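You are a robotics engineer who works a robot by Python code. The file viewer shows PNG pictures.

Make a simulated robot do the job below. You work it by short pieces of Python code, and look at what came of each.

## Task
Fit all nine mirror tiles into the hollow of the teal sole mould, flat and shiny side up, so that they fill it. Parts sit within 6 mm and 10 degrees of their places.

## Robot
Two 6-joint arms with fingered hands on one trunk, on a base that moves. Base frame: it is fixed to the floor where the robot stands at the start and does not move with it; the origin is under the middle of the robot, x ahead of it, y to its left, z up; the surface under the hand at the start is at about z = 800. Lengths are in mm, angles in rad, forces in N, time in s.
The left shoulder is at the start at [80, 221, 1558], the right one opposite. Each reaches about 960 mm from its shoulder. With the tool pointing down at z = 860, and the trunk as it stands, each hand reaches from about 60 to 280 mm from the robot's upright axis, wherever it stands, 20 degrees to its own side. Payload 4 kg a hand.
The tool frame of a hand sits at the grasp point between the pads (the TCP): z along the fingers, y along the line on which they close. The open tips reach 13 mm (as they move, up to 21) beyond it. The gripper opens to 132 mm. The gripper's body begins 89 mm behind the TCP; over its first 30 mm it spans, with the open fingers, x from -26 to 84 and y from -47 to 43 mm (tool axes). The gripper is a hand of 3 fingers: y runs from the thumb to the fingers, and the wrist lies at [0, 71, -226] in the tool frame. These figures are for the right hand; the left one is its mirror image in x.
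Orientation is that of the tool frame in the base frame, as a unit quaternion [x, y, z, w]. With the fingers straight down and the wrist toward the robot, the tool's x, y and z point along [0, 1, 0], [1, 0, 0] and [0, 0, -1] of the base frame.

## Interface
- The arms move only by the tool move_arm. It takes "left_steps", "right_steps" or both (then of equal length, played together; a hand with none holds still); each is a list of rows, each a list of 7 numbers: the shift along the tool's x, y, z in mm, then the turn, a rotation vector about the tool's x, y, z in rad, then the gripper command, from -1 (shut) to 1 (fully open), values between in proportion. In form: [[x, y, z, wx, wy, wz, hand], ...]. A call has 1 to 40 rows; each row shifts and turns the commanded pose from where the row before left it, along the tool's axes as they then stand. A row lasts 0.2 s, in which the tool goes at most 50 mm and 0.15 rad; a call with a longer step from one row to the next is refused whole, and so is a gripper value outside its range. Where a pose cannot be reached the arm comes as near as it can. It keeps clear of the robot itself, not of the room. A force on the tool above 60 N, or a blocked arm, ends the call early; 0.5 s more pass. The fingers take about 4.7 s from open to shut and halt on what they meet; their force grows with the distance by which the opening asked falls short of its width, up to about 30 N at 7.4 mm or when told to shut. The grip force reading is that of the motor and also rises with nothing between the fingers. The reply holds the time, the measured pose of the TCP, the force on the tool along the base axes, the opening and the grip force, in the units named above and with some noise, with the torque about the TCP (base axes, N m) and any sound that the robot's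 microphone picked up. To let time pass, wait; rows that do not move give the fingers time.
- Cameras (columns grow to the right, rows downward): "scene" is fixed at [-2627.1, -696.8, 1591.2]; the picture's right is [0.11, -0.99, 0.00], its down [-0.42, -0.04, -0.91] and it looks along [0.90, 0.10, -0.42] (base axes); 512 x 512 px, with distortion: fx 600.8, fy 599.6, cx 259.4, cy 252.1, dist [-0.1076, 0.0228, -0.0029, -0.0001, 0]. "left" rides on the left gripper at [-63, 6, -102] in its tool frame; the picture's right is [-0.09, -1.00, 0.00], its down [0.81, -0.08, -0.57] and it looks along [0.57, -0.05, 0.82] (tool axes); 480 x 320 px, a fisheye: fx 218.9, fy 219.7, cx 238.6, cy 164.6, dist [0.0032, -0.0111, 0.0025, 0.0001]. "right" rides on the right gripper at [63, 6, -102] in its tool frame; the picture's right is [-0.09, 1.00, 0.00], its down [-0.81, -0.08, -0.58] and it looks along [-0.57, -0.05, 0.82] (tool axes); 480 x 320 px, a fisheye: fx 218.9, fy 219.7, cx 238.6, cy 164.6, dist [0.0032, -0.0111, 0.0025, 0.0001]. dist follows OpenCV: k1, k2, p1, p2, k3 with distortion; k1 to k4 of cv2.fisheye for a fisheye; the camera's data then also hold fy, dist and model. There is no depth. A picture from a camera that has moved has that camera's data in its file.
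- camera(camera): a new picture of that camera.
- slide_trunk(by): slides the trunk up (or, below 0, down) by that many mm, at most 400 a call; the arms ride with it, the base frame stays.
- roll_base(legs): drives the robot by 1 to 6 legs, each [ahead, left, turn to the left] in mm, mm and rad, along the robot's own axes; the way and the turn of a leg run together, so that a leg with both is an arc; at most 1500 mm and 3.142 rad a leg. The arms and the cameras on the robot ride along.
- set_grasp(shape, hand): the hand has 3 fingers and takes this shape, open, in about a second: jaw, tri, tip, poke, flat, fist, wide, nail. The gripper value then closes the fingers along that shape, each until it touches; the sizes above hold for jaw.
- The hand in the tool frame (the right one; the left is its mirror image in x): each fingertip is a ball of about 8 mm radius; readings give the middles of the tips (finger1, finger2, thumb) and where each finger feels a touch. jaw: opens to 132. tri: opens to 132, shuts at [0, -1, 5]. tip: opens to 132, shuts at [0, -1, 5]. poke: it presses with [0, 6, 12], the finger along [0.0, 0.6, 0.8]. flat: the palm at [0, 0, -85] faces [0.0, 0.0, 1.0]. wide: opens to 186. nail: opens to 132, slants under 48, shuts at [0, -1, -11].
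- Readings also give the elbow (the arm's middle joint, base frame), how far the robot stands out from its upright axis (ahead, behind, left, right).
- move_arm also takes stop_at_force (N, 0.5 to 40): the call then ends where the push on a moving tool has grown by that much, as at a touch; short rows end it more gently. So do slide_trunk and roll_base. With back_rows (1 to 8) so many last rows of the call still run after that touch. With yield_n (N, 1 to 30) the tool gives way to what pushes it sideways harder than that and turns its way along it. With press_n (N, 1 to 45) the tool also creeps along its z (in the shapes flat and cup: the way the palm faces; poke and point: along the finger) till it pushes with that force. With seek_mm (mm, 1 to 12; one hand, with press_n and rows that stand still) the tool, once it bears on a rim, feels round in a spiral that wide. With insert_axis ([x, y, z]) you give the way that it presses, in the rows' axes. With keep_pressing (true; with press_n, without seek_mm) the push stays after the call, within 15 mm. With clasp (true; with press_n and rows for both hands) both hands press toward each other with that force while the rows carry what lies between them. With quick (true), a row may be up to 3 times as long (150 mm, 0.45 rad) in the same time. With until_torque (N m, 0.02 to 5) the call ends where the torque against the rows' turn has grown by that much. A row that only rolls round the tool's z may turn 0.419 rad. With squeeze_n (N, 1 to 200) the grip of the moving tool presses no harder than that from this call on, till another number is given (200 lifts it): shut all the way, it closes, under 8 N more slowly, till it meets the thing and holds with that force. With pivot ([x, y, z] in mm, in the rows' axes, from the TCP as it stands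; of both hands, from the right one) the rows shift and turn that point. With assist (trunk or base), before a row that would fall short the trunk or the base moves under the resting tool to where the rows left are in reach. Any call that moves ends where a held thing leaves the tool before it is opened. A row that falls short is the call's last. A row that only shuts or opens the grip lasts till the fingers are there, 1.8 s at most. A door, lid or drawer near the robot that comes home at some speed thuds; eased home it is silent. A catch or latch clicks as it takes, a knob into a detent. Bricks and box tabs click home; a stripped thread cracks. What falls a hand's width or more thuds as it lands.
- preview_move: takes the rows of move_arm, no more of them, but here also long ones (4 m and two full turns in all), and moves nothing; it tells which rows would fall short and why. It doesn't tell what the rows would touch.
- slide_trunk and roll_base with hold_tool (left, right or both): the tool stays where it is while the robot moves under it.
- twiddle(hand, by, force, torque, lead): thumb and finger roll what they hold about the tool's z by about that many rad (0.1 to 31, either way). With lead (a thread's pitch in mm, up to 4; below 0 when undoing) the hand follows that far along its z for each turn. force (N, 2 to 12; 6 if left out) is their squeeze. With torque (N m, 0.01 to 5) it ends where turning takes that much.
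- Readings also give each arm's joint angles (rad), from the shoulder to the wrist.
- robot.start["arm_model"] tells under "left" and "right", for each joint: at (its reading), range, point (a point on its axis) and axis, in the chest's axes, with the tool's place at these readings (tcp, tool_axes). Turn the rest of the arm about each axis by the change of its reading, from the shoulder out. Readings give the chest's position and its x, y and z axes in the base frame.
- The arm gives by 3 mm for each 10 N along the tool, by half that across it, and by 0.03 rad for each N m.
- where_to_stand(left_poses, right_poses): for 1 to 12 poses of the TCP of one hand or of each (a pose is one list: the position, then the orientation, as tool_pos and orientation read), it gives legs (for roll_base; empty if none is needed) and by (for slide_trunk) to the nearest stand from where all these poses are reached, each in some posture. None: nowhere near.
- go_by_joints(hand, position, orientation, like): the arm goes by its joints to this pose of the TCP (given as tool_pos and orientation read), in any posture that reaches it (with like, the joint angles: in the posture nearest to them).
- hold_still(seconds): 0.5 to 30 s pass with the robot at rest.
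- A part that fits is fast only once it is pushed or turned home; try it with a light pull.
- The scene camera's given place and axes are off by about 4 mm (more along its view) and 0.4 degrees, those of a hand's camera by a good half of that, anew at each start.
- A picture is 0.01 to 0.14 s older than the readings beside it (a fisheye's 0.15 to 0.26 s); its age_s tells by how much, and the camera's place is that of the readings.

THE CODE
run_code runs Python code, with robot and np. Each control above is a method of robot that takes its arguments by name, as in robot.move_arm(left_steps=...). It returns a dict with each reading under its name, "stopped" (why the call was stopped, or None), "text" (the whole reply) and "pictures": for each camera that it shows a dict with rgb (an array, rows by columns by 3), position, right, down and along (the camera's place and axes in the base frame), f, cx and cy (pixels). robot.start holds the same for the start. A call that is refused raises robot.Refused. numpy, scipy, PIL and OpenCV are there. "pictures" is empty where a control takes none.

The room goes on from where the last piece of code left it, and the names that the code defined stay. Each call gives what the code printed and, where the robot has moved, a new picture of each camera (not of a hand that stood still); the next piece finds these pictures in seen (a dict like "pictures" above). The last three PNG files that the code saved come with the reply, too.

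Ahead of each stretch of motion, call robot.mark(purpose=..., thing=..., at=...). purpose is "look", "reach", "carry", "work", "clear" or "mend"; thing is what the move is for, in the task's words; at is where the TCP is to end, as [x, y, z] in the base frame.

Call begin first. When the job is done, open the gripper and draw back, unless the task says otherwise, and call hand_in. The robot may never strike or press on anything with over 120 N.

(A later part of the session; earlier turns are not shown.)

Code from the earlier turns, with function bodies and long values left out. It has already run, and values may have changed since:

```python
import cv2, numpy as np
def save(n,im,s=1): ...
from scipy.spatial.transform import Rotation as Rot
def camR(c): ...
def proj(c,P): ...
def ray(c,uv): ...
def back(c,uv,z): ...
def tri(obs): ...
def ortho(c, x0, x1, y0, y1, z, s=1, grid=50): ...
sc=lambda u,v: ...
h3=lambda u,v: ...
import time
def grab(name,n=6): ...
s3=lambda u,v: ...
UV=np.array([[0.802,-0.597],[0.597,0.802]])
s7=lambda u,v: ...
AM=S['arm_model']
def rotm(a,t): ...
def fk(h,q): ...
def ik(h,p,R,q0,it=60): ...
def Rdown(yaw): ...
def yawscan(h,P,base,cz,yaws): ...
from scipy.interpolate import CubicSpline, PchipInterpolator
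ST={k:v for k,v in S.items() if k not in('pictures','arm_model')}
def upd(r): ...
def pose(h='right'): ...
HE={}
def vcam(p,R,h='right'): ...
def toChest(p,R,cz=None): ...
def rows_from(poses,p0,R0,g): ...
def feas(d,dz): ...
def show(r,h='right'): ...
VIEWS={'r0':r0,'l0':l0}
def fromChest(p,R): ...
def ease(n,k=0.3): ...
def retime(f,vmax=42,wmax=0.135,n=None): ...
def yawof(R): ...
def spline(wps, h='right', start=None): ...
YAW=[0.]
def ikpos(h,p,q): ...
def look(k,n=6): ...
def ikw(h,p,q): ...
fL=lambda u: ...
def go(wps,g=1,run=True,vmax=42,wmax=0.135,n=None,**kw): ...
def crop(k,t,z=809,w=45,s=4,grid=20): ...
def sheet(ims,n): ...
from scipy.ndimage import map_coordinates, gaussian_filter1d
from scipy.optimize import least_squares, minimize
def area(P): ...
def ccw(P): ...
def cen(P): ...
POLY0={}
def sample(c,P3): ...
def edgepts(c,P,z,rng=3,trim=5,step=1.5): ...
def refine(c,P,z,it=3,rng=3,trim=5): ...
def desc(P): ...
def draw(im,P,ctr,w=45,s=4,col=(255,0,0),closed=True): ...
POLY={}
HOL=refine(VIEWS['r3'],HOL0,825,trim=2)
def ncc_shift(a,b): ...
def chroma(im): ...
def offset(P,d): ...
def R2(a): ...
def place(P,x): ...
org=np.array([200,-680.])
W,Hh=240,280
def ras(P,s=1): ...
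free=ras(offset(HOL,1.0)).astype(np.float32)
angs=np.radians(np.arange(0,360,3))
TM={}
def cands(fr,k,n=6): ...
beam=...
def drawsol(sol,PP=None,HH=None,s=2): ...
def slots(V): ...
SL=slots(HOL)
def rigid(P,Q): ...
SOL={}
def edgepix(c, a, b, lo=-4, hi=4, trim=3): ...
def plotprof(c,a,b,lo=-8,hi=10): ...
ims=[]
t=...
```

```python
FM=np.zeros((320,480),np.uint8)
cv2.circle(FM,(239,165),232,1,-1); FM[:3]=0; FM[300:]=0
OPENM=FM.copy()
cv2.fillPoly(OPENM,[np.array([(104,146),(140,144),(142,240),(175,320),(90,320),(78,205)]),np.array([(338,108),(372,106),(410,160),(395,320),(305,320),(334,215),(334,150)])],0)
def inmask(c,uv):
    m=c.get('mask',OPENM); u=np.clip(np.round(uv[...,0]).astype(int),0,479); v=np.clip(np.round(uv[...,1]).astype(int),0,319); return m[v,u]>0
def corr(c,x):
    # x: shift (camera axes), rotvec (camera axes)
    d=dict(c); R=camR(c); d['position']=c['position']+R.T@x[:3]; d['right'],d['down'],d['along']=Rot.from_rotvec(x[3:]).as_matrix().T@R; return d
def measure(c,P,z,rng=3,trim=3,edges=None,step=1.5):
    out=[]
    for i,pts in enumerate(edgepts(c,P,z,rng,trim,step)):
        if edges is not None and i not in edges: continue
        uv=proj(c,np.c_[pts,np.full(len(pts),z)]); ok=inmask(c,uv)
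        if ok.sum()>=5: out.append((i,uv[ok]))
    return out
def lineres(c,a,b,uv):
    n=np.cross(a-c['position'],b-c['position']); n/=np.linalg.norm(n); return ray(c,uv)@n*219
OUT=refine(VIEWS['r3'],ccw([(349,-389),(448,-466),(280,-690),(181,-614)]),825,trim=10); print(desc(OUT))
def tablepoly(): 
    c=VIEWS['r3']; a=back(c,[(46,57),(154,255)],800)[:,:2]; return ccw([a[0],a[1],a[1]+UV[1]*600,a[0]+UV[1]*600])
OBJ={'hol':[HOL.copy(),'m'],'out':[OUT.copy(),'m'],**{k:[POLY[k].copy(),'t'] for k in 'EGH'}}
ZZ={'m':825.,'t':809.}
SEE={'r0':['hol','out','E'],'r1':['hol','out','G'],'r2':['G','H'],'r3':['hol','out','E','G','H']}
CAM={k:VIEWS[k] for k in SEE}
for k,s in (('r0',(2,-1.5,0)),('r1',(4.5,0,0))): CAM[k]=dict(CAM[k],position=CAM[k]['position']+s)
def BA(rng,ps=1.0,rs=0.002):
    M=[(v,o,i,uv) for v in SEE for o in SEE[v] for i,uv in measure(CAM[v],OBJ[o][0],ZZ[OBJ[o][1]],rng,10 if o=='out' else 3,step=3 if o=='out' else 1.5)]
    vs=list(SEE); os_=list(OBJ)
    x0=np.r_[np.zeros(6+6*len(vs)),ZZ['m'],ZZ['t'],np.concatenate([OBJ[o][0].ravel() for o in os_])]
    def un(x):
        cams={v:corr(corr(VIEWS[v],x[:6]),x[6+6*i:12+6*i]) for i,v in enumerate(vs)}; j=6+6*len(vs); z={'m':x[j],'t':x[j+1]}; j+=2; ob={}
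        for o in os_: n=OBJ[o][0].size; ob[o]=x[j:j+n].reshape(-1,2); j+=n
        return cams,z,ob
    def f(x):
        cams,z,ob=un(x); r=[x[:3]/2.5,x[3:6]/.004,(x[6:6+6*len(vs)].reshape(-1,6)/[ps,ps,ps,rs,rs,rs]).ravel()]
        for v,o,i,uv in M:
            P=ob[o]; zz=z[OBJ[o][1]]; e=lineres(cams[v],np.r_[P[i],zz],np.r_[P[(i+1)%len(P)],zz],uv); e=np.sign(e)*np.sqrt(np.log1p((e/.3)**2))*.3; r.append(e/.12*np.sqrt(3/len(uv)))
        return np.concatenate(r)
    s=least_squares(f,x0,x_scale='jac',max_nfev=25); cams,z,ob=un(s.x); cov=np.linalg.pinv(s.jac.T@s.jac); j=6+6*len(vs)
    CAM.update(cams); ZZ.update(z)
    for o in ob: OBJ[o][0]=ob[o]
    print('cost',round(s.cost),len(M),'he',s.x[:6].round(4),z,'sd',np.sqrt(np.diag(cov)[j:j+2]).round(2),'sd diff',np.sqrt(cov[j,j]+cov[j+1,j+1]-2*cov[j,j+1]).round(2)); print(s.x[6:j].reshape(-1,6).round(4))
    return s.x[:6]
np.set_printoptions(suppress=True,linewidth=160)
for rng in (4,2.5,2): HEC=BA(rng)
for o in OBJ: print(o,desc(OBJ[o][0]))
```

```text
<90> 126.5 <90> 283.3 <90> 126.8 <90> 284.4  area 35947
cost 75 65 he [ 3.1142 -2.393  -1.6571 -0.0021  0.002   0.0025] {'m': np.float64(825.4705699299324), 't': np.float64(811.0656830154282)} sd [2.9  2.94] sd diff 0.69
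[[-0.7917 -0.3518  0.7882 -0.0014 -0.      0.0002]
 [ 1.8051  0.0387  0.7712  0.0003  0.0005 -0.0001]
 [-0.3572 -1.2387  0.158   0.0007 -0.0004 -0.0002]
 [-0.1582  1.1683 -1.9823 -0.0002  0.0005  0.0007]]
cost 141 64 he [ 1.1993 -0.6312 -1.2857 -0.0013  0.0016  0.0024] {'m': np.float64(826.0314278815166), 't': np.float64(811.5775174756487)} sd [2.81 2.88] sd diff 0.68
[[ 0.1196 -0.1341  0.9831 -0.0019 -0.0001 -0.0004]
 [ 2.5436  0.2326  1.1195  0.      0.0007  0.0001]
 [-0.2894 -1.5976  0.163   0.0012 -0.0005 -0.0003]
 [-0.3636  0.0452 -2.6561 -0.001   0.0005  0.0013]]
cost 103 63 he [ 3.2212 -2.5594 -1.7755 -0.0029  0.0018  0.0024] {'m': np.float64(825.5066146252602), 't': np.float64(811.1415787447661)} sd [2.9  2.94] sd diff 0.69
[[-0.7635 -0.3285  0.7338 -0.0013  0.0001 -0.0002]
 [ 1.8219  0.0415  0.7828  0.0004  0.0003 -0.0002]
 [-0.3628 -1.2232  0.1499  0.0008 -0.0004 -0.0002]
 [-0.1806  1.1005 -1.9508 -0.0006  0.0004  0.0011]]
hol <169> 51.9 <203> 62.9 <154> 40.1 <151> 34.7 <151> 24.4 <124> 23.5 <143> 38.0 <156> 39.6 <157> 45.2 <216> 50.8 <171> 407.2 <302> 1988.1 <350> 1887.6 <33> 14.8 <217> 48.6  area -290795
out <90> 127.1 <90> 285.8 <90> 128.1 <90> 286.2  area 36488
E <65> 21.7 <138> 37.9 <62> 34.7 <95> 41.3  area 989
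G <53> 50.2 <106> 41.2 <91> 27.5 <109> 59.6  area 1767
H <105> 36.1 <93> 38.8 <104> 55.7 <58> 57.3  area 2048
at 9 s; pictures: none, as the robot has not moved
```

```python
from scipy.optimize import linprog
def chamfer(P,w=5.0,amax=82):
    out=[]
    for i in range(len(P)):
        a=P[i-1]-P[i]; b=P[(i+1)%len(P)]-P[i]; a/=np.linalg.norm(a); b/=np.linalg.norm(b); an=np.arccos(a@b)
        if an<np.radians(amax): l=w/2/np.sin(an/2); out+=[P[i]+a*l,P[i]+b*l]
        else: out.append(P[i])
    return np.array(out)
def dense(P,st=.1):
    return np.concatenate([np.linspace(a,b,int(np.linalg.norm(b-a)/st)+2) for a,b in zip(P,np.roll(P,-1,0))])
def contacts(P,yaw,lat,r=8):
    c=cen(P); a=np.radians(yaw); ey=np.array([np.cos(a),np.sin(a)]); ex=np.array([-ey[1],ey[0]]); D=dense(chamfer(P))-c; X=D@ex-lat; Y=D@ey; out=[]
    for x0,sg in ((12,1),(-12,1),(0,-1)):
        ok=abs(X-x0)<r
        if not ok.any(): return None
        h=np.where(ok,sg*Y+np.sqrt(np.maximum(r*r-(X-x0)**2,0)),-1e9); j=h.argmax(); out.append((np.array([x0,sg*h[j]]),np.array([X[j],Y[j]])))
    return out,c,ex,ey
def needmu(cs):
    lo,hi=0.,2.
    for _ in range(8):
        mu=(lo+hi)/2; cols=[]
        for b,p in cs:
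            n=(p-b)/np.linalg.norm(p-b); t=np.array([-n[1],n[0]])
            for s in (1,-1): f=n+s*mu*t; cols.append([f[0],f[1],p[0]*f[1]-p[1]*f[0]])
        A=np.r_[np.array(cols).T,[[0,0,0,0,1,1]]]
        ok=linprog(np.zeros(6),A_ub=[[-1,-1,0,0,0,0],[0,0,-1,-1,0,0]],b_ub=[-.35,-.35],A_eq=A,b_eq=[0,0,0,1]).status==0
        lo,hi=(lo,mu) if ok else (mu,hi)
    return hi
def grasp(P,yaw,lat):
    cs,c,ex,ey=contacts(P,yaw,lat); yf=(cs[0][0][1]+cs[1][0][1])/2; yt=cs[2][0][1]
    return dict(tcp=c+ex*lat+ey*((yf+yt)/2+0.5),w=yf-yt-16,dif=cs[0][0][1]-cs[1][0][1],mu=needmu(cs),balls=[c+ex*(b[0]+lat)+ey*b[1] for b,_ in cs],yaw=yaw,lat=lat)
def straddle(P,yaw,rng=12):
    ls=np.arange(-rng,rng,.1); d=[]
    for l in ls:
        o=contacts(P,yaw,l); d.append(1e9 if o is None else abs(o[0][0][0][1]-o[0][1][0][1]))
    return grasp(P,yaw,ls[np.argmin(d)])
def nrm(P,i): e=P[(i+1)%len(P)]-P[i]; return np.degrees(np.arctan2(-e[0],e[1]))
IN={k:offset(SL[k],-.5) for k in SL}
GR=[('B',straddle(IN['B'],17)),('E',straddle(IN['E'],-105)),('H',grasp(IN['H'],nrm(IN['H'],3),8)),('H',grasp(IN['H'],nrm(IN['H'],1),-4)),('C',grasp(IN['C'],nrm(IN['C'],2),0)),('C',grasp(IN['C'],nrm(IN['C'],0),3)),('D',straddle(IN['D'],42)),('I',grasp(IN['I'],nrm(IN['I'],2),7)),('G',grasp(IN['G'],nrm(IN['G'],0),4)),('A',grasp(IN['A'],nrm(IN['A'],4),0)),('F',straddle(IN['F'],141)),('F',straddle(IN['F'],-98)),('F',straddle(IN['F'],22))]
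def shoulder(): return fromChest(np.array(AM['right']['point'][1]),np.eye(3))[0]
def relyaw(p,yaw):
    d=np.array(p[:2])-shoulder()[:2]; return (yaw-np.degrees(np.arctan2(d[1],d[0]))+180)%360-180, np.linalg.norm(d)
def solve(p,R,cz=None):
    # elbow-down, unflipped wrist; returns q or None
    pc,Rc=toChest(p,R,cz); m=AM['right']; P0,Q0,pts,_=fk('right',m['at']); w=pc+Rc@Q0.T@(pts[5]-P0); v=w-pts[1]; L=np.linalg.norm(v)
    if L>719.5: return None
    h=np.arccos(L/721.5); q=ikw('right',w,[-np.arctan2(v[1],v[0]),np.arccos(-v[2]/L)-h,0,2*h+.2,0,-1,0])
    ry=np.radians(relyaw(p,yawof(R))[0]); q[4:]=[-.7*np.sin(ry),-1.6-.6*np.cos(ry),-ry]
    for _ in range(40):
        P,Q,pts,axs=fk('right',q); e=Rot.from_matrix(Rc@Q.T).as_rotvec()
        if np.linalg.norm(e)<1e-4: break
        J=axs[4:].T; q[4:]+=np.clip(np.linalg.solve(J.T@J+1e-4*np.eye(3),J.T@e),-.3,.3)
    return q
def okq(q,m=0.03): return q is not None and 0.36<q[3]<2.52 and -2.007+m<q[5]<-0.2 and abs(q[6])<3.0-m and abs(q[4])<2.8
def czr(p,yaw):
    ok=[cz for cz in range(1130,1590,10) if okq(solve(p,Rdown(yaw),cz))]; return (ok[0],ok[-1]) if ok else None
ims=[]
for k,g in GR:
    x=SOL[k]; pk=R2(-x[2])@(g['tcp']-x[:2])+cen(POLY[k]); yk=g['yaw']-np.degrees(x[2])
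    print(k,'w %.0f dif %.1f mu %.2f lat %.1f'%(g['w'],g['dif'],g['mu'],g['lat']),'| pick',pk.round(),'yaw %.0f rel %.0f d %.0f'%(yk,*relyaw(pk,yk)),czr([*pk,823],yk),'| place yaw %.0f rel %.0f'%(g['yaw'],relyaw(g['tcp'],g['yaw'])[0]),czr([*g['tcp'],860],g['yaw']))
    im=np.full((300,300,3),255,np.uint8); ct=g['tcp']; draw(im,HOL,ct,50,3,(0,0,0))
    for j in IN: draw(im,chamfer(IN[j]),ct,50,3,(255,0,0) if j==k else (180,180,180))
    for b in g['balls']: draw(im,b+8*np.c_[np.cos(angs),np.sin(angs)],ct,50,3,(0,0,255))
    cv2.putText(im,k,(145,155),0,.6,(0,0,0)); ims.append(im)
save('a.png',sheet(ims,5))
```

```text
B w 27 dif 0.0 mu 0.31 lat -0.2 | pick [771. -47.] yaw 75 rel 55 d 644 (1250, 1250) | place yaw 17 rel 93 (1360, 1580)
E w 35 dif -0.1 mu 0.30 lat -10.2 | pick [ 478. -562.] yaw -35 rel 9 d 426 (1520, 1560) | place yaw -105 rel -31 (1570, 1580)
H w 43 dif 0.0 mu 0.33 lat 8.0 | pick [ 454. -843.] yaw -11 rel 52 d 641 (1260, 1260) | place yaw 166 rel -126 (1230, 1580)
H w 44 dif -0.0 mu 0.33 lat -4.0 | pick [ 454. -846.] yaw -211 rel -148 d 644 (1130, 1460) | place yaw -34 rel 34 (1570, 1580)
C w 34 dif -0.0 mu 0.20 lat 0.0 | pick [ 759. -357.] yaw 83 rel 91 d 598 (1190, 1440) | place yaw -14 rel 58 (1520, 1580)
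C w 34 dif -0.0 mu 0.20 lat 3.0 | pick [ 761. -358.] yaw 249 rel -103 d 601 (1130, 1460) | place yaw 152 rel -135 (1210, 1580)
D w 25 dif 0.1 mu 0.02 lat -0.6 | pick [ 538. -405.] yaw 218 rel -122 d 395 (1190, 1580) | place yaw 42 rel 104 (1310, 1580)
I w 32 dif 0.0 mu 0.09 lat 7.0 | pick [ 913. -231.] yaw -202 rel 155 d 747 (1130, 1270) | place yaw -87 rel -25 None
G w 47 dif -0.2 mu 0.26 lat 4.0 | pick [ 375. -792.] yaw 211 rel -80 d 562 (1280, 1470) | place yaw 149 rel -155 (1270, 1580)
A w 33 dif -0.0 mu 0.08 lat 0.0 | pick [700.   2.] yaw -139 rel -166 d 598 (1130, 1530) | place yaw -99 rel -57 (1530, 1580)
F w 42 dif -0.1 mu 0.02 lat 0.6 | pick [ 553. -699.] yaw 278 rel -34 d 577 (1370, 1380) | place yaw 141 rel -170 (1280, 1580)
F w 40 dif 0.0 mu 0.06 lat -0.4 | pick [ 555. -695.] yaw 39 rel 86 d 575 (1240, 1460) | place yaw -98 rel -49 (1550, 1580)
F w 41 dif -0.0 mu 0.01 lat -1.0 | pick [ 550. -694.] yaw 159 rel -153 d 572 (1130, 1550) | place yaw 22 rel 70 (1480, 1580)
at 9 s; pictures: a.png
```

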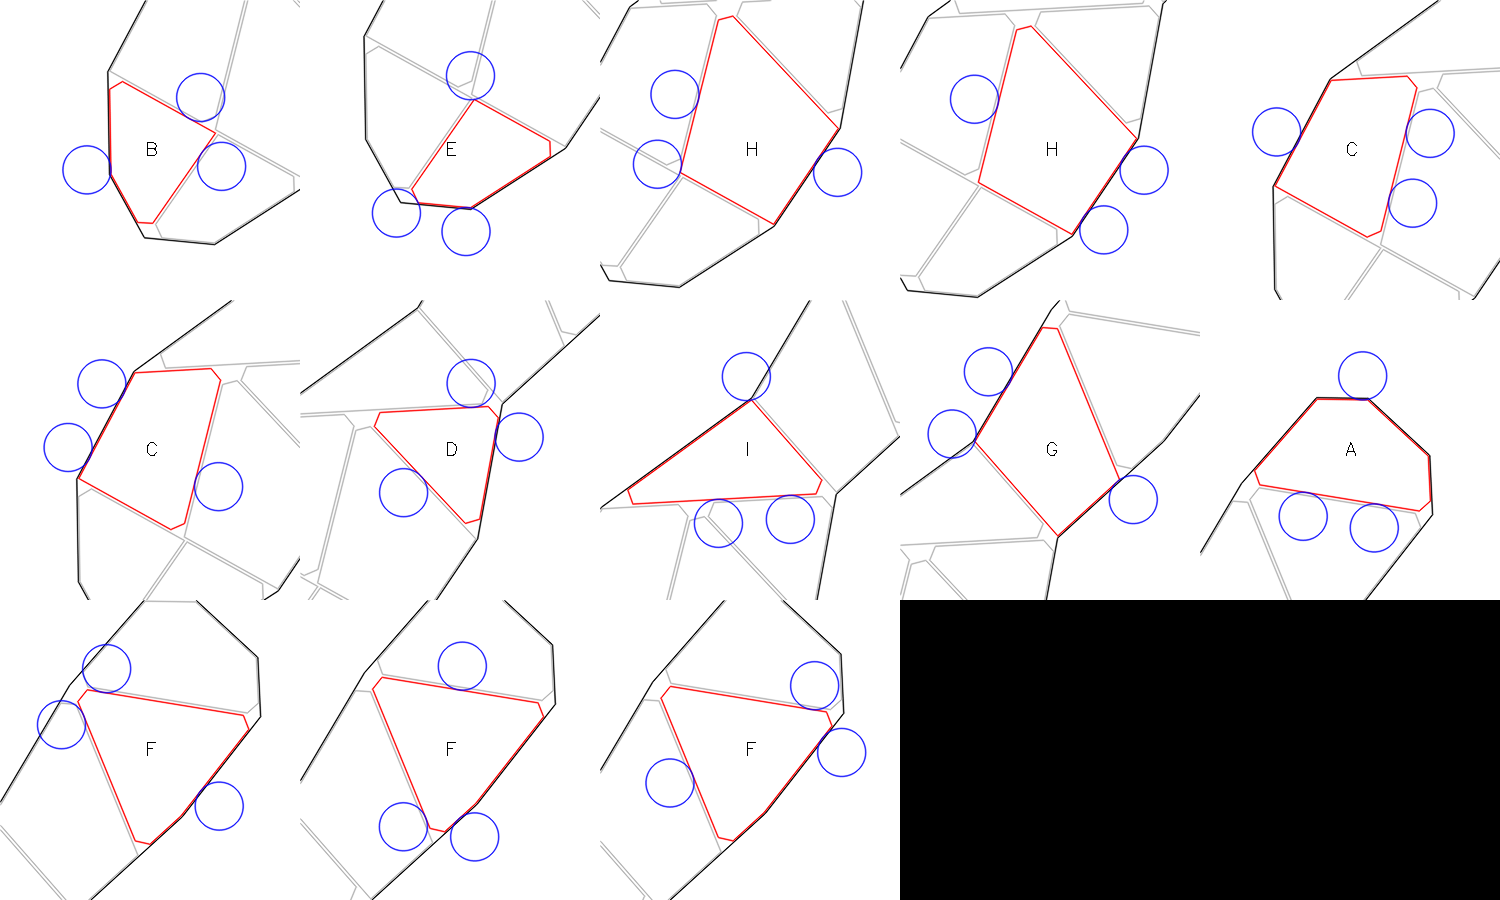

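```python
def sdist(P,p): return -cv2.pointPolygonTest(P.astype(np.float32),(float(p[0]),float(p[1])),True)
def enum(k):
    P=IN[k]; c=cen(P); D=dense(chamfer(P),.25)-c; out=[]
    ns=[nrm(P,i) for i in range(len(P))]
    for yaw in list(np.arange(-180,180,6.))+ns:
        a=np.radians(yaw); ey=np.array([np.cos(a),np.sin(a)]); ex=np.array([-ey[1],ey[0]]); X=D@ex;Y=D@ey
        xs=np.arange(-28,28.01,.25); dd=X[None]-xs[:,None]; b=np.where(abs(dd)<8,np.sqrt(np.maximum(64-dd**2,0)),-1e3)
        up=(Y+b).max(1); dn=(-Y+b).max(1); ls=xs[48:-48]; dif=up[96:]-up[:-96]; sl=np.gradient(dn,.25)[48:-48]
        if yaw in ns:
            ok=np.where(abs(dif)<.1)[0]
            if len(ok)<18: continue
            ok=ok[8:-8]; j=min(ok,key=lambda j:abs(sl[j-8:j+9]).max()+.01*abs(ls[j])); ty='edge'
        else:
            j=abs(dif).argmin(); ty='strd'
            if abs(dif[j])>.3 or j<8 or j>len(ls)-9: continue
            if min(abs((yaw-n+180)%360-180) for n in ns)<9: continue
        ts=abs(sl[j-8:j+9]).max()
        if ts>.72: continue
        g=grasp(P,yaw,ls[j])
        if g['mu']>.42: continue
        g['ty']=ty; g['ts']=ts; out.append(g)
    return sorted(out,key=lambda g:g['yaw'])
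t=time.time()
def czr(p,yaw,st=20):
    ok=[cz for cz in range(1145,1590,st) if okq(solve(p,Rdown(yaw),cz))]; return (ok[0],ok[-1]) if ok else None
for k in 'BEHCIG':
    for g in enum(k):
        x=SOL[k]; pk=R2(-x[2])@(g['tcp']-x[:2])+cen(POLY[k]); yk=g['yaw']-np.degrees(x[2]); a=czr([*pk,823],yk)
        if a is None: continue
        over=[''.join(j for j in IN if j!=k and sdist(chamfer(IN[j]),b)<4) or '-' for b in g['balls']]
        print(k,g['ty'],'yaw %4.0f lat %5.1f w %.0f mu %.2f ts %.2f'%(g['yaw'],g['lat'],g['w'],g['mu'],g['ts']),over,'pick rel %.0f'%relyaw(pk,yk)[0],a,'place rel %.0f'%relyaw(g['tcp'],g['yaw'])[0],czr([*g['tcp'],858],g['yaw']))
print(time.time()-t)
```

```text
5.0 w 28 mu 0.36 ts 0.55 ['H', '-', 'B'] pick rel 106 (1245, 1585) place rel 66 (1485, 1585)
E strd yaw   24 lat  -4.0 w 42 mu 0.12 ts 0.15 ['H', '-', '-'] pick rel 136 (1145, 1585) place rel 97 (1345, 1585)
E edge yaw   61 lat  -1.5 w 35 mu 0.41 ts 0.44 ['H', 'H', '-'] pick rel 173 (1425, 1585) place rel 134 (1205, 1585)
E strd yaw   78 lat   1.2 w 31 mu 0.38 ts 0.11 ['BC', 'H', '-'] pick rel -170 (1245, 1585) place rel 151 (1185, 1585)
E strd yaw   84 lat   0.0 w 30 mu 0.38 ts 0.47 ['BC', 'H', '-'] pick rel -164 (1145, 1585) place rel 157 (1165, 1585)
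E strd yaw  102 lat  -2.8 w 24 mu 0.34 ts 0.38 ['B', 'H', '-'] pick rel -146 (1145, 1585) place rel 174 (1545, 1585)
E strd yaw  108 lat  -3.2 w 23 mu 0.16 ts 0.26 ['B', 'H', '-'] pick rel -140 (1145, 1585) place rel -180 None
E strd yaw  114 lat  -4.0 w 23 mu 0.02 ts 0.16 ['B', 'H', '-'] pick rel -134 (1145, 1585) place rel -174 (1485, 1585)
E strd yaw  120 lat  -4.8 w 23 mu 0.19 ts 0.05 ['B', 'H', '-'] pick rel -128 (1165, 1585) place rel -168 (1225, 1585)
E strd yaw  126 lat  -5.8 w 24 mu 0.35 ts 0.06 ['B', 'H', '-'] pick rel -122 (1185, 1585) place rel -162 (1165, 1585)
E edge yaw  145 lat   0.0 w 26 mu 0.37 ts 0.41 ['B', 'BC', '-'] pick rel -103 (1265, 1585) place rel -142 (1185, 1585)
E strd yaw  156 lat  12.8 w 21 mu 0.39 ts 0.66 ['-', 'B', '-'] pick rel -91 (1305, 1585) place rel -129 (1225, 1585)
H strd yaw -168 lat   7.2 w 48 mu 0.02 ts 0.34 ['E', 'C', '-'] pick rel 79 (1205, 1325) place rel -101 (1325, 1585)
H strd yaw -156 lat   4.5 w 45 mu 0.30 ts 0.35 ['E', 'C', 'D'] pick rel 91 (1145, 1345) place rel -89 (1385, 1585)
H strd yaw -150 lat   3.0 w 44 mu 0.16 ts 0.23 ['E', 'C', 'D'] pick rel 97 (1145, 1365) place rel -82 (1425, 1585)
H strd yaw -144 lat   1.2 w 43 mu 0.02 ts 0.13 ['E', 'BC', 'D'] pick rel 102 (1145, 1385) place rel -76 (1445, 1585)
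H strd yaw -138 lat  -0.5 w 43 mu 0.16 ts 0.02 ['E', 'BC', 'D'] pick rel 108 (1145, 1385) place rel -70 (1465, 1585)
H strd yaw -132 lat  -2.5 w 44 mu 0.30 ts 0.08 ['E', 'BC', 'D'] pick rel 114 (1145, 1405) place rel -64 (1505, 1585)
H edge yaw -119 lat   0.0 w 47 mu 0.29 ts 0.32 ['E', 'BE', 'D'] pick rel 127 (1145, 1425) place rel -51 (1545, 1585)
H strd yaw -108 lat  11.2 w 44 mu 0.39 ts 0.55 ['-', 'E', 'D'] pick rel 139 (1145, 1445) place rel -41 (1565, 1585)
H strd yaw  -78 lat  -0.2 w 62 mu 0.05 ts 0.07 ['-', 'E', 'I'] pick rel 169 (1145, 1465) place rel -11 (1585, 1585)
H strd yaw  -72 lat  -2.5 w 62 mu 0.30 ts 0.71 ['-', 'E', 'CI'] pick rel 174 (1445, 1465) place rel -4 (1585, 1585)
H edge yaw  -34 lat   0.0 w 46 mu 0.34 ts 0.36 ['-', '-', 'C'] pick rel -147 (1145, 1445) place rel 33 (1565, 1585)
H strd yaw  -24 lat   5.2 w 44 mu 0.35 ts 0.17 ['-', '-', 'C'] pick rel -137 (1145, 1425) place rel 43 (1565, 1585)
H strd yaw  -18 lat   3.2 w 43 mu 0.26 ts 0.07 ['-', '-', 'C'] pick rel -131 (1145, 1425) place rel 49 (1545, 1585)
H strd yaw  -12 lat   1.5 w 42 mu 0.10 ts 0.04 ['D', '-', 'C'] pick rel -125 (1145, 1425) place rel 55 (1525, 1585)
H strd yaw   -6 lat  -0.2 w 42 mu 0.04 ts 0.14 ['D', '-', 'C'] pick rel -119 (1145, 1405) place rel 61 (1505, 1585)
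H strd yaw    0 lat  -2.0 w 42 mu 0.19 ts 0.25 ['D', '-', 'C'] pick rel -113 (1145, 1405) place rel 68 (1485, 1585)
H strd yaw    6 lat  -3.2 w 44 mu 0.34 ts 0.37 ['D', '-', 'C'] pick rel -108 (1145, 1385) place rel 74 (1465, 1585)
H strd yaw   18 lat  -6.2 w 48 mu 0.21 ts 0.39 ['D', '-', 'B'] pick rel -96 (1145, 1365) place rel 86 (1405, 1585)
H edge yaw   43 lat   5.2 w 48 mu 0.01 ts 0.26 ['D', 'D', 'BE'] pick rel -71 (1205, 1285) place rel 112 (1285, 1585)
H edge yaw  166 lat  -6.2 w 48 mu 0.01 ts 0.26 ['C', 'C', '-'] pick rel 53 (1225, 1225) place rel -128 (1225, 1585)
C strd yaw -180 lat   8.2 w 33 mu 0.09 ts 0.25 ['B', '-', 'H'] pick rel -75 (1265, 1385) place rel -107 (1305, 1585)
C strd yaw -174 lat   6.8 w 34 mu 0.26 ts 0.37 ['B', '-', 'H'] pick rel -69 (1285, 1385) place rel -101 (1325, 1585)
C strd yaw  -54 lat  -8.8 w 36 mu 0.33 ts 0.49 ['H', 'B', '-'] pick rel 51 (1325, 1345) place rel 19 (1585, 1585)
C strd yaw  -48 lat -11.0 w 35 mu 0.20 ts 0.37 ['H', 'B', '-'] pick rel 57 (1305, 1345) place rel 26 (1585, 1585)
C strd yaw  -42 lat -12.8 w 34 mu 0.12 ts 0.25 ['H', 'BE', '-'] pick rel 63 (1305, 1345) place rel 32 (1585, 1585)
C edge yaw  -14 lat   0.0 w 34 mu 0.20 ts 0.25 ['H', 'H', '-'] pick rel 91 (1205, 1425) place rel 58 (1525, 1585)
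C strd yaw   36 lat   6.5 w 50 mu 0.06 ts 0.37 ['I', 'H', '-'] pick rel 142 (1145, 1505) place rel 109 (1305, 1585)
C strd yaw   42 lat   4.2 w 49 mu 0.31 ts 0.34 ['I', 'H', 'B'] pick rel 147 (1145, 1505) place rel 115 (1285, 1585)
C strd yaw   60 lat  -3.2 w 47 mu 0.10 ts 0.02 ['I', 'HD', 'B'] pick rel 165 (1145, 1525) place rel 132 (1225, 1585)
C strd yaw   66 lat  -5.5 w 48 mu 0.19 ts 0.09 ['I', 'HDI', 'B'] pick rel 170 (1245, 1525) place rel 137 (1205, 1585)
C strd yaw   84 lat  -9.5 w 52 mu 0.22 ts 0.53 ['I', 'I', 'BE'] pick rel -172 (1345, 1525) place rel 155 (1225, 1585)
C strd yaw  138 lat  -8.0 w 32 mu 0.37 ts 0.53 ['-', '-', 'H'] pick rel -117 (1145, 1485) place rel -151 (1245, 1585)
C edge yaw  152 lat   0.0 w 34 mu 0.20 ts 0.25 ['-', '-', 'H'] pick rel -103 (1145, 1445) place rel -136 (1225, 1585)
C strd yaw  162 lat  13.2 w 35 mu 0.34 ts 0.07 ['-', '-', 'H'] pick rel -93 (1165, 1425) place rel -124 (1245, 1585)
C strd yaw  168 lat  12.0 w 34 mu 0.30 ts 0.04 ['-', '-', 'H'] pick rel -87 (1205, 1405) place rel -119 (1265, 1585)
I edge yaw  -87 lat   8.2 w 32 mu 0.01 ts 0.26 ['D', 'HD', '-'] pick rel 156 (1145, 1265) place rel -25 (1585, 1585)
I strd yaw  -42 lat  12.8 w 31 mu 0.02 ts 0.21 ['G', 'D', '-'] pick rel -159 (1145, 1265) place rel 19 (1585, 1585)
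G strd yaw -180 lat   0.5 w 36 mu 0.40 ts 0.41 ['I', '-', 'F'] pick rel -49 (1385, 1425) place rel -125 (1245, 1585)
G strd yaw -174 lat  -0.5 w 35 mu 0.23 ts 0.29 ['I', '-', 'F'] pick rel -43 (1405, 1425) place rel -119 (1265, 1585)
G strd yaw -168 lat  -1.5 w 34 mu 0.09 ts 0.18 ['I', '-', 'F'] pick rel -37 (1405, 1405) place rel -113 (1285, 1585)
G strd yaw -162 lat  -2.5 w 34 mu 0.09 ts 0.08 ['I', '-', 'F'] pick rel -31 (1405, 1405) place rel -107 (1305, 1585)
G strd yaw -156 lat  -3.8 w 35 mu 0.23 ts 0.03 ['I', '-', 'F'] pick rel -25 (1405, 1405) place rel -101 (1345, 1585)
G strd yaw  -90 lat   3.5 w 60 mu 0.11 ts 0.37 ['-', 'DI', 'A'] pick rel 41 (1405, 1425) place rel -36 (1585, 1585)
G strd yaw  -84 lat   1.2 w 61 mu 0.02 ts 0.30 ['-', 'DI', '-'] pick rel 47 (1405, 1425) place rel -29 (1585, 1585)
G strd yaw  -60 lat  -9.0 w 46 mu 0.40 ts 0.56 ['-', 'D', '-'] pick rel 71 (1325, 1445) place rel -3 None
G edge yaw  -48 lat  -5.2 w 47 mu 0.27 ts 0.31 ['-', '-', '-'] pick rel 83 (1265, 1465) place rel 8 None
G strd yaw  -36 lat  -3.5 w 44 mu 0.30 ts 0.09 ['F', '-', '-'] pick rel 94 (1225, 1485) place rel 20 (1585, 1585)
G strd yaw  -30 lat  -5.2 w 43 mu 0.17 ts 0.01 ['F', '-', '-'] pick rel 100 (1185, 1505) place rel 26 (1585, 1585)
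G strd yaw  -24 lat  -6.8 w 43 mu 0.03 ts 0.12 ['F', '-', '-'] pick rel 106 (1145, 1505) place rel 32 (1585, 1585)
G strd yaw  -18 lat  -8.0 w 43 mu 0.12 ts 0.23 ['F', '-', '-'] pick rel 112 (1145, 1505) place rel 39 (1565, 1585)
G strd yaw  -12 lat  -9.2 w 43 mu 0.24 ts 0.62 ['F', '-', '-'] pick rel 118 (1145, 1525) place rel 45 (1565, 1585)
G strd yaw   12 lat -13.5 w 33 mu 0.36 ts 0.56 ['F', '-', 'I'] pick rel 142 (1145, 1545) place rel 68 (1485, 1585)
G edge yaw   22 lat   0.0 w 38 mu 0.30 ts 0.34 ['F', 'F', 'I'] pick rel 153 (1145, 1565) place rel 78 (1445, 1585)
G strd yaw   66 lat  12.5 w 43 mu 0.25 ts 0.46 ['-', 'F', 'I'] pick rel -162 (1145, 1565) place rel 122 (1265, 1585)
G strd yaw  108 lat  -9.2 w 53 mu 0.30 ts 0.45 ['-', 'AF', '-'] pick rel -122 (1145, 1545) place rel 161 (1285, 1585)
G strd yaw  114 lat -12.2 w 51 mu 0.23 ts 0.33 ['-', 'AF', '-'] pick rel -116 (1145, 1525) place rel 167 (1285, 1585)
G edge yaw  149 lat   0.5 w 48 mu 0.01 ts 0.27 ['-', '-', '-'] pick rel -80 (1285, 1465) place rel -156 (1265, 1585)
8.067464113235474
at 9 s; pictures: none, as the robot has not moved
```

```python
for k in 'BEDAF':
    for g in enum(k):
        if k=='E' and g['yaw']>70: continue
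        if k in 'DAF' and g['mu']>.2: continue
        x=SOL[k]; pk=R2(-x[2])@(g['tcp']-x[:2])+cen(POLY[k]); yk=g['yaw']-np.degrees(x[2]); a=czr([*pk,823],yk)
        if a is None: continue
        over=[''.join(j for j in IN if j!=k and sdist(chamfer(IN[j]),b)<4) or '-' for b in g['balls']]
        print(k,g['ty'],'yaw %4.0f lat %5.1f w %.0f mu %.2f ts %.2f'%(g['yaw'],g['lat'],g['w'],g['mu'],g['ts']),*over,'pick %.0f'%relyaw(pk,yk)[0],a,'place %.0f'%relyaw(g['tcp'],g['yaw'])[0],czr([*g['tcp'],858],g['yaw']))
```

```text
B edge yaw -179 lat  -5.2 w 35 mu 0.01 ts 0.26 - - H pick -142 (1145, 1445) place -104 (1325, 1585)
B strd yaw -138 lat  10.2 w 35 mu 0.24 ts 0.28 - - H pick -100 (1145, 1345) place -63 (1505, 1585)
B strd yaw -132 lat   9.8 w 34 mu 0.30 ts 0.23 - - CH pick -94 (1145, 1345) place -57 (1525, 1585)
B strd yaw -126 lat   9.2 w 33 mu 0.25 ts 0.12 E - CH pick -88 (1145, 1325) place -51 (1525, 1585)
B strd yaw -120 lat   7.8 w 32 mu 0.16 ts 0.02 E - C pick -82 (1165, 1305) place -45 (1545, 1585)
B strd yaw -114 lat   6.2 w 32 mu 0.09 ts 0.09 E - C pick -76 (1185, 1305) place -39 (1565, 1585)
B strd yaw -108 lat   4.2 w 32 mu 0.05 ts 0.19 E - C pick -70 (1225, 1285) place -33 (1565, 1585)
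B strd yaw -102 lat   2.2 w 32 mu 0.20 ts 0.31 E - C pick -64 (1245, 1265) place -26 (1585, 1585)
B strd yaw  -96 lat   0.5 w 34 mu 0.37 ts 0.43 E - C pick -58 (1245, 1265) place -20 (1585, 1585)
B strd yaw   12 lat   0.8 w 27 mu 0.16 ts 0.20 C E - pick 50 (1245, 1245) place 88 (1385, 1585)
B strd yaw   18 lat  -0.2 w 27 mu 0.34 ts 0.31 C E - pick 56 (1245, 1245) place 94 (1365, 1585)
B strd yaw   24 lat  -1.5 w 29 mu 0.19 ts 0.34 C E - pick 62 (1245, 1265) place 100 (1325, 1585)
B strd yaw   30 lat  -2.8 w 29 mu 0.21 ts 0.02 C E - pick 68 (1225, 1285) place 106 (1305, 1585)
B strd yaw   36 lat  -4.2 w 30 mu 0.38 ts 0.12 C EH - pick 74 (1205, 1305) place 112 (1285, 1585)
B strd yaw  102 lat   4.8 w 41 mu 0.09 ts 0.27 - C E pick 140 (1145, 1445) place 179 None
B strd yaw  126 lat  -2.8 w 31 mu 0.27 ts 0.35 - C E pick 164 (1145, 1465) place -158 (1185, 1585)
B strd yaw  138 lat  -6.5 w 30 mu 0.06 ts 0.13 - C E pick 175 (1465, 1465) place -147 (1185, 1585)
B strd yaw  150 lat -10.0 w 31 mu 0.23 ts 0.08 - C E pick -173 (1385, 1465) place -135 (1205, 1585)
B strd yaw  156 lat -11.0 w 32 mu 0.30 ts 0.19 - C EH pick -167 (1145, 1465) place -129 (1225, 1585)
B strd yaw  162 lat -11.5 w 33 mu 0.20 ts 0.30 - C EH pick -161 (1145, 1465) place -123 (1245, 1585)
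B strd yaw  168 lat -12.0 w 34 mu 0.21 ts 0.58 - C H pick -155 (1145, 1465) place -117 (1265, 1585)
E strd yaw -168 lat   6.0 w 39 mu 0.15 ts 0.60 - B - pick -57 (1465, 1585) place -96 (1345, 1585)
E strd yaw -162 lat   4.0 w 40 mu 0.22 ts 0.29 - B H pick -51 (1485, 1585) place -90 (1385, 1585)
E strd yaw -156 lat   2.2 w 40 mu 0.22 ts 0.53 - B H pick -44 (1485, 1585) place -84 (1405, 1585)
E strd yaw -144 lat  -1.5 w 35 mu 0.29 ts 0.47 - B H pick -32 (1505, 1565) place -71 (1465, 1585)
E strd yaw -132 lat  -5.5 w 34 mu 0.08 ts 0.23 - B H pick -19 (1525, 1565) place -59 (1505, 1585)
E strd yaw -126 lat  -7.2 w 33 mu 0.02 ts 0.12 - B H pick -13 (1525, 1565) place -52 (1525, 1585)
E strd yaw -120 lat  -8.5 w 34 mu 0.12 ts 0.02 - B H pick -7 (1525, 1565) place -46 (1545, 1585)
E strd yaw -114 lat  -9.2 w 34 mu 0.20 ts 0.19 - - H pick -1 (1525, 1565) place -40 (1565, 1585)
E strd yaw -108 lat -10.0 w 35 mu 0.21 ts 0.60 - - CH pick 5 (1525, 1565) place -34 (1565, 1585)
E edge yaw  -57 lat   1.5 w 27 mu 0.37 ts 0.41 - - B pick 55 (1465, 1585) place 15 (1585, 1585)
E strd yaw  -48 lat  12.2 w 28 mu 0.38 ts 0.29 - - BC pick 64 (1445, 1585) place 23 (1585, 1585)
E strd yaw  -42 lat  12.0 w 27 mu 0.31 ts 0.13 H - BC pick 70 (1425, 1585) place 29 (1565, 1585)
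E strd yaw  -36 lat  12.0 w 26 mu 0.16 ts 0.02 H - BC pick 76 (1405, 1585) place 35 (1565, 1585)
E strd yaw  -30 lat  11.2 w 26 mu 0.09 ts 0.08 H - B pick 82 (1365, 1585) place 41 (1545, 1585)
E strd yaw  -24 lat  10.2 w 26 mu 0.02 ts 0.19 H - B pick 88 (1345, 1585) place 48 (1545, 1585)
E strd yaw  -18 lat   8.5 w 26 mu 0.12 ts 0.30 H - B pick 94 (1305, 1585) place 54 (1525, 1585)
E strd yaw  -12 lat   6.8 w 27 mu 0.21 ts 0.42 H - B pick 100 (1285, 1585) place 60 (1505, 1585)
E strd yaw   -6 lat   5.0 w 28 mu 0.36 ts 0.55 H - B pick 106 (1245, 1585) place 66 (1485, 1585)
E strd yaw   24 lat  -4.0 w 42 mu 0.12 ts 0.15 H - - pick 136 (1145, 1585) place 97 (1345, 1585)
E edge yaw   61 lat  -1.5 w 35 mu 0.41 ts 0.44 H H - pick 173 (1425, 1585) place 134 (1205, 1585)
D edge yaw -137 lat   0.5 w 32 mu 0.02 ts 0.03 H H G pick 60 (1465, 1585) place -75 (1465, 1585)
D strd yaw -102 lat  10.8 w 33 mu 0.12 ts 0.29 - H IG pick 94 (1325, 1585) place -41 (1565, 1585)
D strd yaw  -84 lat   5.0 w 30 mu 0.08 ts 0.05 - H I pick 112 (1225, 1585) place -22 (1585, 1585)
D strd yaw   36 lat   0.8 w 25 mu 0.17 ts 0.13 IG - H pick -128 (1185, 1585) place 98 (1345, 1585)
D strd yaw   42 lat  -0.5 w 25 mu 0.01 ts 0.02 IG - H pick -122 (1205, 1585) place 104 (1325, 1585)
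D strd yaw   48 lat  -1.8 w 25 mu 0.16 ts 0.08 I - H pick -116 (1225, 1585) place 110 (1285, 1585)
D strd yaw  132 lat   7.8 w 41 mu 0.02 ts 0.39 CH I - pick -33 (1525, 1585) place -164 (1225, 1585)
A strd yaw -144 lat -11.0 w 38 mu 0.05 ts 0.20 F - - pick 149 (1145, 1505) place -101 (1345, 1585)
A edge yaw  -99 lat   0.0 w 33 mu 0.08 ts 0.15 F F - pick -166 (1145, 1525) place -57 (1525, 1585)
A strd yaw  -42 lat   6.0 w 44 mu 0.04 ts 0.07 - F - pick -108 (1145, 1465) place -0 None
A strd yaw  -36 lat   3.5 w 44 mu 0.18 ts 0.09 - F - pick -102 (1145, 1445) place 6 None
A strd yaw  168 lat   9.5 w 53 mu 0.05 ts 0.42 GF - - pick 102 (1145, 1465) place -148 (1285, 1585)
F edge yaw -158 lat   0.8 w 49 mu 0.02 ts 0.02 G G - pick 27 (1385, 1385) place -110 (1305, 1585)
F strd yaw -132 lat  12.2 w 50 mu 0.12 ts 0.28 - G A pick 52 (1385, 1425) place -85 (1425, 1585)
F strd yaw -108 lat   3.5 w 40 mu 0.20 ts 0.15 - G A pick 76 (1305, 1445) place -60 (1525, 1585)
F strd yaw  -96 lat  -1.2 w 40 mu 0.11 ts 0.06 - G A pick 88 (1225, 1465) place -47 (1545, 1585)
F edge yaw  -38 lat   1.5 w 51 mu 0.01 ts 0.14 - - - pick 147 (1145, 1525) place 10 None
F strd yaw  -12 lat  12.8 w 52 mu 0.05 ts 0.42 A - G pick 174 (1465, 1545) place 35 (1585, 1585)
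F strd yaw   24 lat  -1.8 w 41 mu 0.06 ts 0.03 A - G pick -151 (1145, 1545) place 72 (1465, 1585)
F edge yaw   81 lat   0.0 w 47 mu 0.03 ts 0.06 A A G pick -95 (1205, 1465) place 130 (1225, 1585)
at 9 s; pictures: none, as the robot has not moved
```

```python
hs=[]
for k in ('r2','r3'):
    c=VIEWS[k]; p=np.array(c['st']['right_tool_pos']); R=Rot.from_quat(c['st']['right_orientation']).as_matrix(); print(R.T@(c['position']-p),(camR(c)@R).round(4)); hs.append(camR(c)@R)
hs+= [HE['right'][1],np.array([[-0.0925,0.9957,-0.0011],[-0.8128,-0.0761,-0.5775],[-0.5751,-0.0525,0.8164]])]
U,_,Vt=np.linalg.svd(np.mean(hs,0)); HE['right']=(np.array([63.,6,-102]),U@Vt)
def ballring(c,p,r=8):
    d=np.array(p)-c['position']; L=np.linalg.norm(d); d/=L; a=np.cross(d,[0.3,0.5,0.1]); a/=np.linalg.norm(a); b=np.cross(d,a); t=np.arcsin(r/L)
    return proj(c,c['position']+100*(np.cos(t)*d+np.sin(t)*(np.cos(angs)[:,None]*a+np.sin(angs)[:,None]*b)))
def zoom(c,box,s,lines=(),gain=1.):
    x0,y0,x1,y1=box; im=c.get('rgbf',c['rgb'])[y0:y1,x0:x1].astype(np.float32); im=255*(np.clip(cv2.resize(im,None,fx=s,fy=s,interpolation=cv2.INTER_CUBIC),0,255)/255)**(1/gain); im=np.ascontiguousarray(im.astype(np.uint8))
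    for uv,col in lines: cv2.polylines(im,[(((uv-[x0,y0]+.5)*s-.5)*16).astype(np.int32)],True,col,1,cv2.LINE_AA,4)
    return im
ct=vcam([0,0,0],np.eye(3)); ct2=corr(ct,HEC)
L=[(ballring(ct,p),(255,0,0)) for p in ST['right_fingertips']]+[(ballring(ct2,p),(0,255,0)) for p in ST['right_fingertips']]
save('a.png',np.hstack([zoom(VIEWS['r3'],(85,125,155,215),9,L,1.5),zoom(VIEWS['r3'],(322,100,392,190),9,L,1.5)]))
```

```text
[  64.98897279    4.65365955 -102.15746115] [[-0.0891  0.996   0.0004]
 [-0.8143 -0.0726 -0.5759]
 [-0.5736 -0.0516  0.8175]]
[  63.51778499    5.85884582 -100.60245979] [[-0.0921  0.9957 -0.001 ]
 [-0.8142 -0.0759 -0.5756]
 [-0.5732 -0.0522  0.8177]]
at 9 s; pictures: a.png
```

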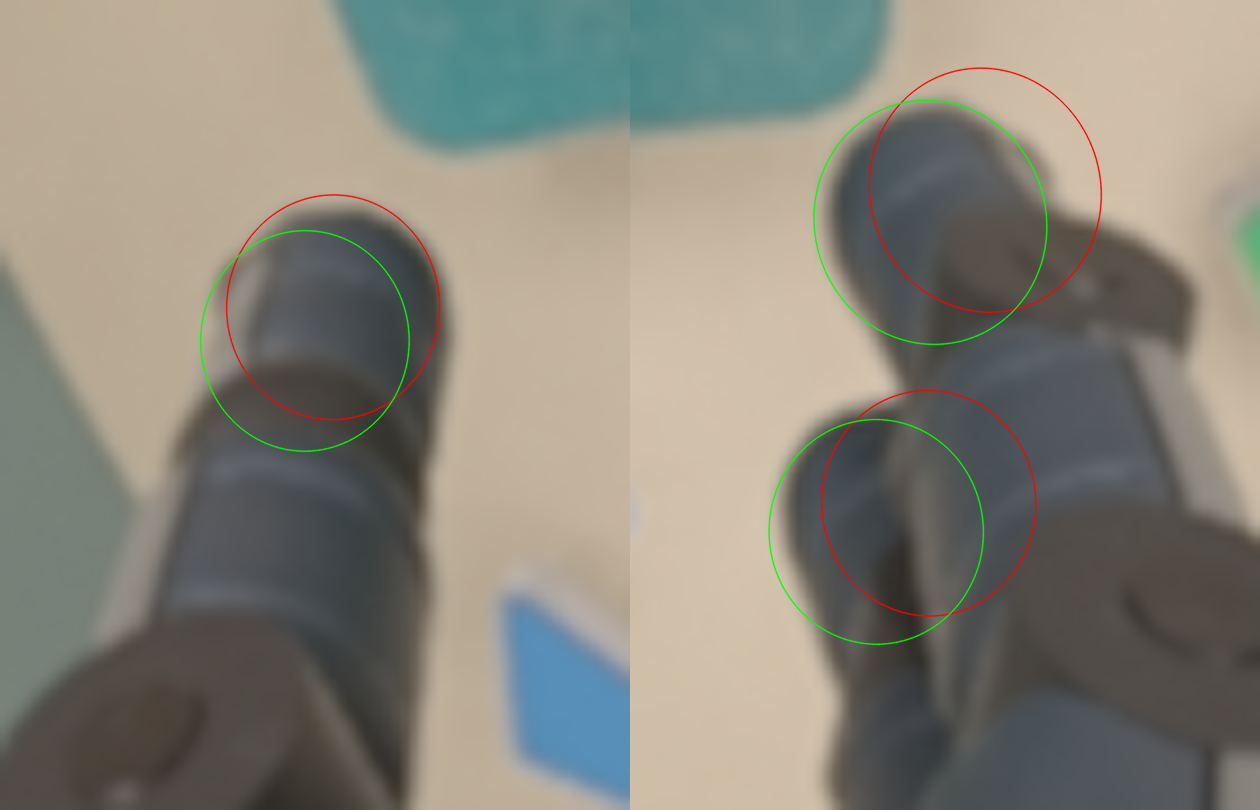

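```python
from scipy.ndimage import maximum_filter1d
obs=np.array([(356.2,124.4),(350.4,157.1),(122.1,160.3)])
s=least_squares(lambda x:(proj(corr(ct,np.r_[x,HEC[3:]]),ST['right_fingertips'])-obs).ravel(),np.zeros(3)); print(s.x,s.fun)
HEC=np.r_[s.x,HEC[3:]]
def tilted(f,lim=-1.96,N=41):
    us=np.linspace(0,1,N); th=[]
    def app(p,R,t):
        d=p[:2]-shoulder()[:2]; d/=np.linalg.norm(d); return rotm([d[1],-d[0],0],t)@R
    for u in us:
        p,R=f(u); t=0
        while t<1.0:
            q=solve(p,app(p,R,t))
            if q is not None and q[5]>lim and q[3]>.36: break
            t+=.02
        th.append(t)
    th=np.array(th)
    if th.max()==0: return f
    t2=np.maximum(gaussian_filter1d(maximum_filter1d(th,5),1.5)*np.minimum(1,np.minimum(us,1-us)*12),th); t2[0]=t2[-1]=0
    print('tilt max %.2f'%t2.max(),'ends',th[0],th[-1]); I=PchipInterpolator(us,t2)
    def g(u):
        p,R=f(u); return p,app(p,R,float(I(u)))
    return g
gv=lambda w: float(np.clip(w/66-1,-1,1))
GRIP=[1.]
def go(wps,g=None,run=True,vmax=42,wmax=0.135,n=None,tilt=False,**kw):
    g=GRIP[0] if g is None else g
    f=spline(wps); f=tilted(f) if tilt else f
    ps=retime(f,vmax,wmax,n); RR=rows_from(ps,*pose(),g)
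    if len(RR)>40: print('too long',len(RR)); return None
    pv=robot.preview_move(right_steps=RR)['text']
    if not pv.startswith('every') or not run:
        print('NOT RUN',len(RR),pv)
        for p,R in ps:
            q=solve(p,R); print(p.round(),round(yawof(R)),R[2,2].round(2),None if q is None else (q.round(2),fromChest(fk('right',q)[2][3],np.eye(3))[0].round()))
        return None
    r=upd(robot.move_arm(right_steps=RR,**kw)); YAW[0]=wps[-1][1]; GRIP[0]=g if not np.ndim(g) else g[-1]; show(r); return r
def pickpose(k,g,P=None):
    # grasp g is defined on the slot; carry it over to the tile's outline P
    P=POLY[k] if P is None else P; th,t=rigid(IN[k],P); return R2(th)@g['tcp']+t, g['yaw']+np.degrees(th)
GB=straddle(IN['B'],29); pk,yk=pickpose('B',GB); print(GB,pk,yk,czr([*pk,823],yk,5))
go([((520,-335,1050),62),((*pk,1143),yk)],gv(44),run=False,tilt=True)
```

```text
[ 1.1328782  -1.68507742 -3.57239133] [ 0.02429851 -0.92741742 -0.14463042  0.24183266  0.202468    0.75432666]
{'tcp': array([ 252.63504029, -610.95306491]), 'w': np.float64(29.06433807900045), 'dif': np.float64(0.10610997291252744), 'mu': 0.1796875, 'balls': [array([ 266.13349702, -589.75049936]), array([ 277.67612203, -610.79281546]), array([ 232.49065135, -622.11928204])], 'yaw': 29, 'lat': np.float64(-2.6000000000000334)} [773.56387795 -47.26982445] 87.02814102290387 (1225, 1290)
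tilt max 0.46 ends 0.0 0.0
NOT RUN 20 every row is in reach
right fingertips at the last pose, as now bent (base frame): [[762.0, 31.0, 1139.0], [786.0, 30.0, 1139.0], [767.0, -118.0, 1139.0]]
[ 346. -534.  961.] 50 -1.0 (array([ 0.75, -0.21,  0.  ,  1.89, -0.7 , -1.61, -1.69]), array([ 139., -243., 1185.]))
[ 364. -513.  971.] 51 -1.0 (array([ 0.66, -0.21,  0.  ,  1.92, -0.7 , -1.68, -1.65]), array([ 136., -246., 1185.]))
[ 390. -483.  985.] 53 -1.0 (array([ 0.53, -0.2 ,  0.  ,  1.95, -0.71, -1.78, -1.6 ]), array([ 136., -252., 1185.]))
[ 416. -454.  999.] 55 -1.0 (array([ 0.4 , -0.19,  0.  ,  1.98, -0.72, -1.86, -1.54]), array([ 138., -258., 1185.]))
[ 442. -424. 1013.] 56 -0.99 (array([ 0.28, -0.2 ,  0.  ,  2.03, -0.73, -1.89, -1.44]), array([ 132., -260., 1185.]))
[ 468. -395. 1026.] 58 -0.98 (array([ 0.16, -0.21,  0.  ,  2.07, -0.72, -1.9 , -1.33]), array([ 129., -264., 1185.]))
[ 494. -365. 1038.] 60 -0.96 (array([ 0.05, -0.19,  0.  ,  2.09, -0.72, -1.9 , -1.24]), array([ 133., -269., 1185.]))
[ 520. -335. 1050.] 62 -0.94 (array([-0.04, -0.16,  0.  ,  2.09, -0.71, -1.92, -1.18]), array([ 145., -271., 1184.]))
[ 547. -305. 1061.] 64 -0.93 (array([-0.12, -0.12,  0.  ,  2.08, -0.7 , -1.92, -1.14]), array([ 162., -271., 1183.]))
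[ 573. -275. 1072.] 66 -0.91 (array([-0.18, -0.06,  0.  ,  2.05, -0.69, -1.93, -1.11]), array([ 183., -268., 1184.]))
[ 600. -245. 1083.] 69 -0.9 (array([-0.24,  0.01,  0.  ,  2.  , -0.68, -1.94, -1.1 ]), array([ 209., -261., 1186.]))
[ 626. -214. 1093.] 71 -0.9 (array([-0.29,  0.09,  0.  ,  1.94, -0.68, -1.95, -1.1 ]), array([ 236., -250., 1190.]))
[ 653. -184. 1103.] 74 -0.9 (array([-0.33,  0.18,  0.  ,  1.86, -0.68, -1.95, -1.11]), array([ 266., -237., 1198.]))
[ 680. -154. 1113.] 77 -0.9 (array([-0.36,  0.27,  0.  ,  1.77, -0.67, -1.94, -1.11]), array([ 294., -222., 1209.]))
[ 706. -123. 1122.] 79 -0.9 (array([-0.4 ,  0.37,  0.  ,  1.66, -0.67, -1.93, -1.13]), array([ 324., -205., 1224.]))
[ 733.  -93. 1131.] 82 -0.92 (array([-0.42,  0.49,  0.  ,  1.5 , -0.67, -1.93, -1.15]), array([ 358., -184., 1247.]))
[ 754.  -70. 1137.] 85 -0.96 (array([-0.44,  0.65,  0.  ,  1.26, -0.67, -1.96, -1.2 ]), array([ 400., -161., 1284.]))
[ 768.  -54. 1141.] 86 -0.99 (array([-0.45,  0.8 ,  0.  ,  1.  , -0.66, -1.96, -1.22]), array([ 435., -142., 1328.]))
[ 772.  -49. 1143.] 87 -1.0 (array([-0.45,  0.92,  0.  ,  0.78, -0.65, -1.95, -1.23]), array([ 457., -131., 1363.]))
[ 774.  -47. 1143.] 87 -1.0 (array([-0.45,  0.98,  0.  ,  0.65, -0.65, -1.94, -1.22]), array([ 467., -126., 1384.]))
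at 9 s; pictures: scene
```

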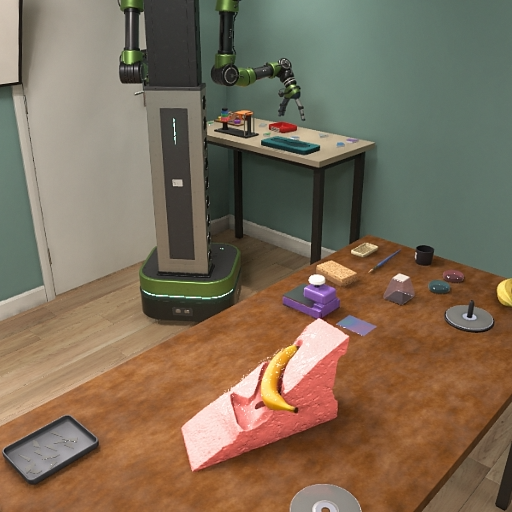

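```python
robot.mark(purpose='reach',thing='green mirror tile for the toe',at=[float(pk[0]),float(pk[1]),823])
r=go([((520,-335,1050),62),((*pk,1135),yk)],gv(44),tilt=True)
print(ST['right_fingertips'],ST['right_joint angles'])
c=look('r4'); save('a.png',ortho(corr(c,HEC),650,1000,-400,60,810,2.4,50))
```

```text
tilt max 0.44 ends 0.0 0.0
t 13.5 stopped: None | pos [ 772.4  -41.6 1135.3] yaw 87.1 z [ 0.     0.004 -1.   ] F [-0.5, 0.5, -0.5] open 42.8 grip 0.2 chest [92.7, -48.9, 1559.6]
[[11.1, 30.0, 5.4], [-11.7, 30.6, 4.9], [0.5, -31.5, 4.0]] [-0.463, 0.969, 0.0, 0.672, -0.644, -1.943, -1.206]
at 14 s; pictures: scene, right, a.png
```

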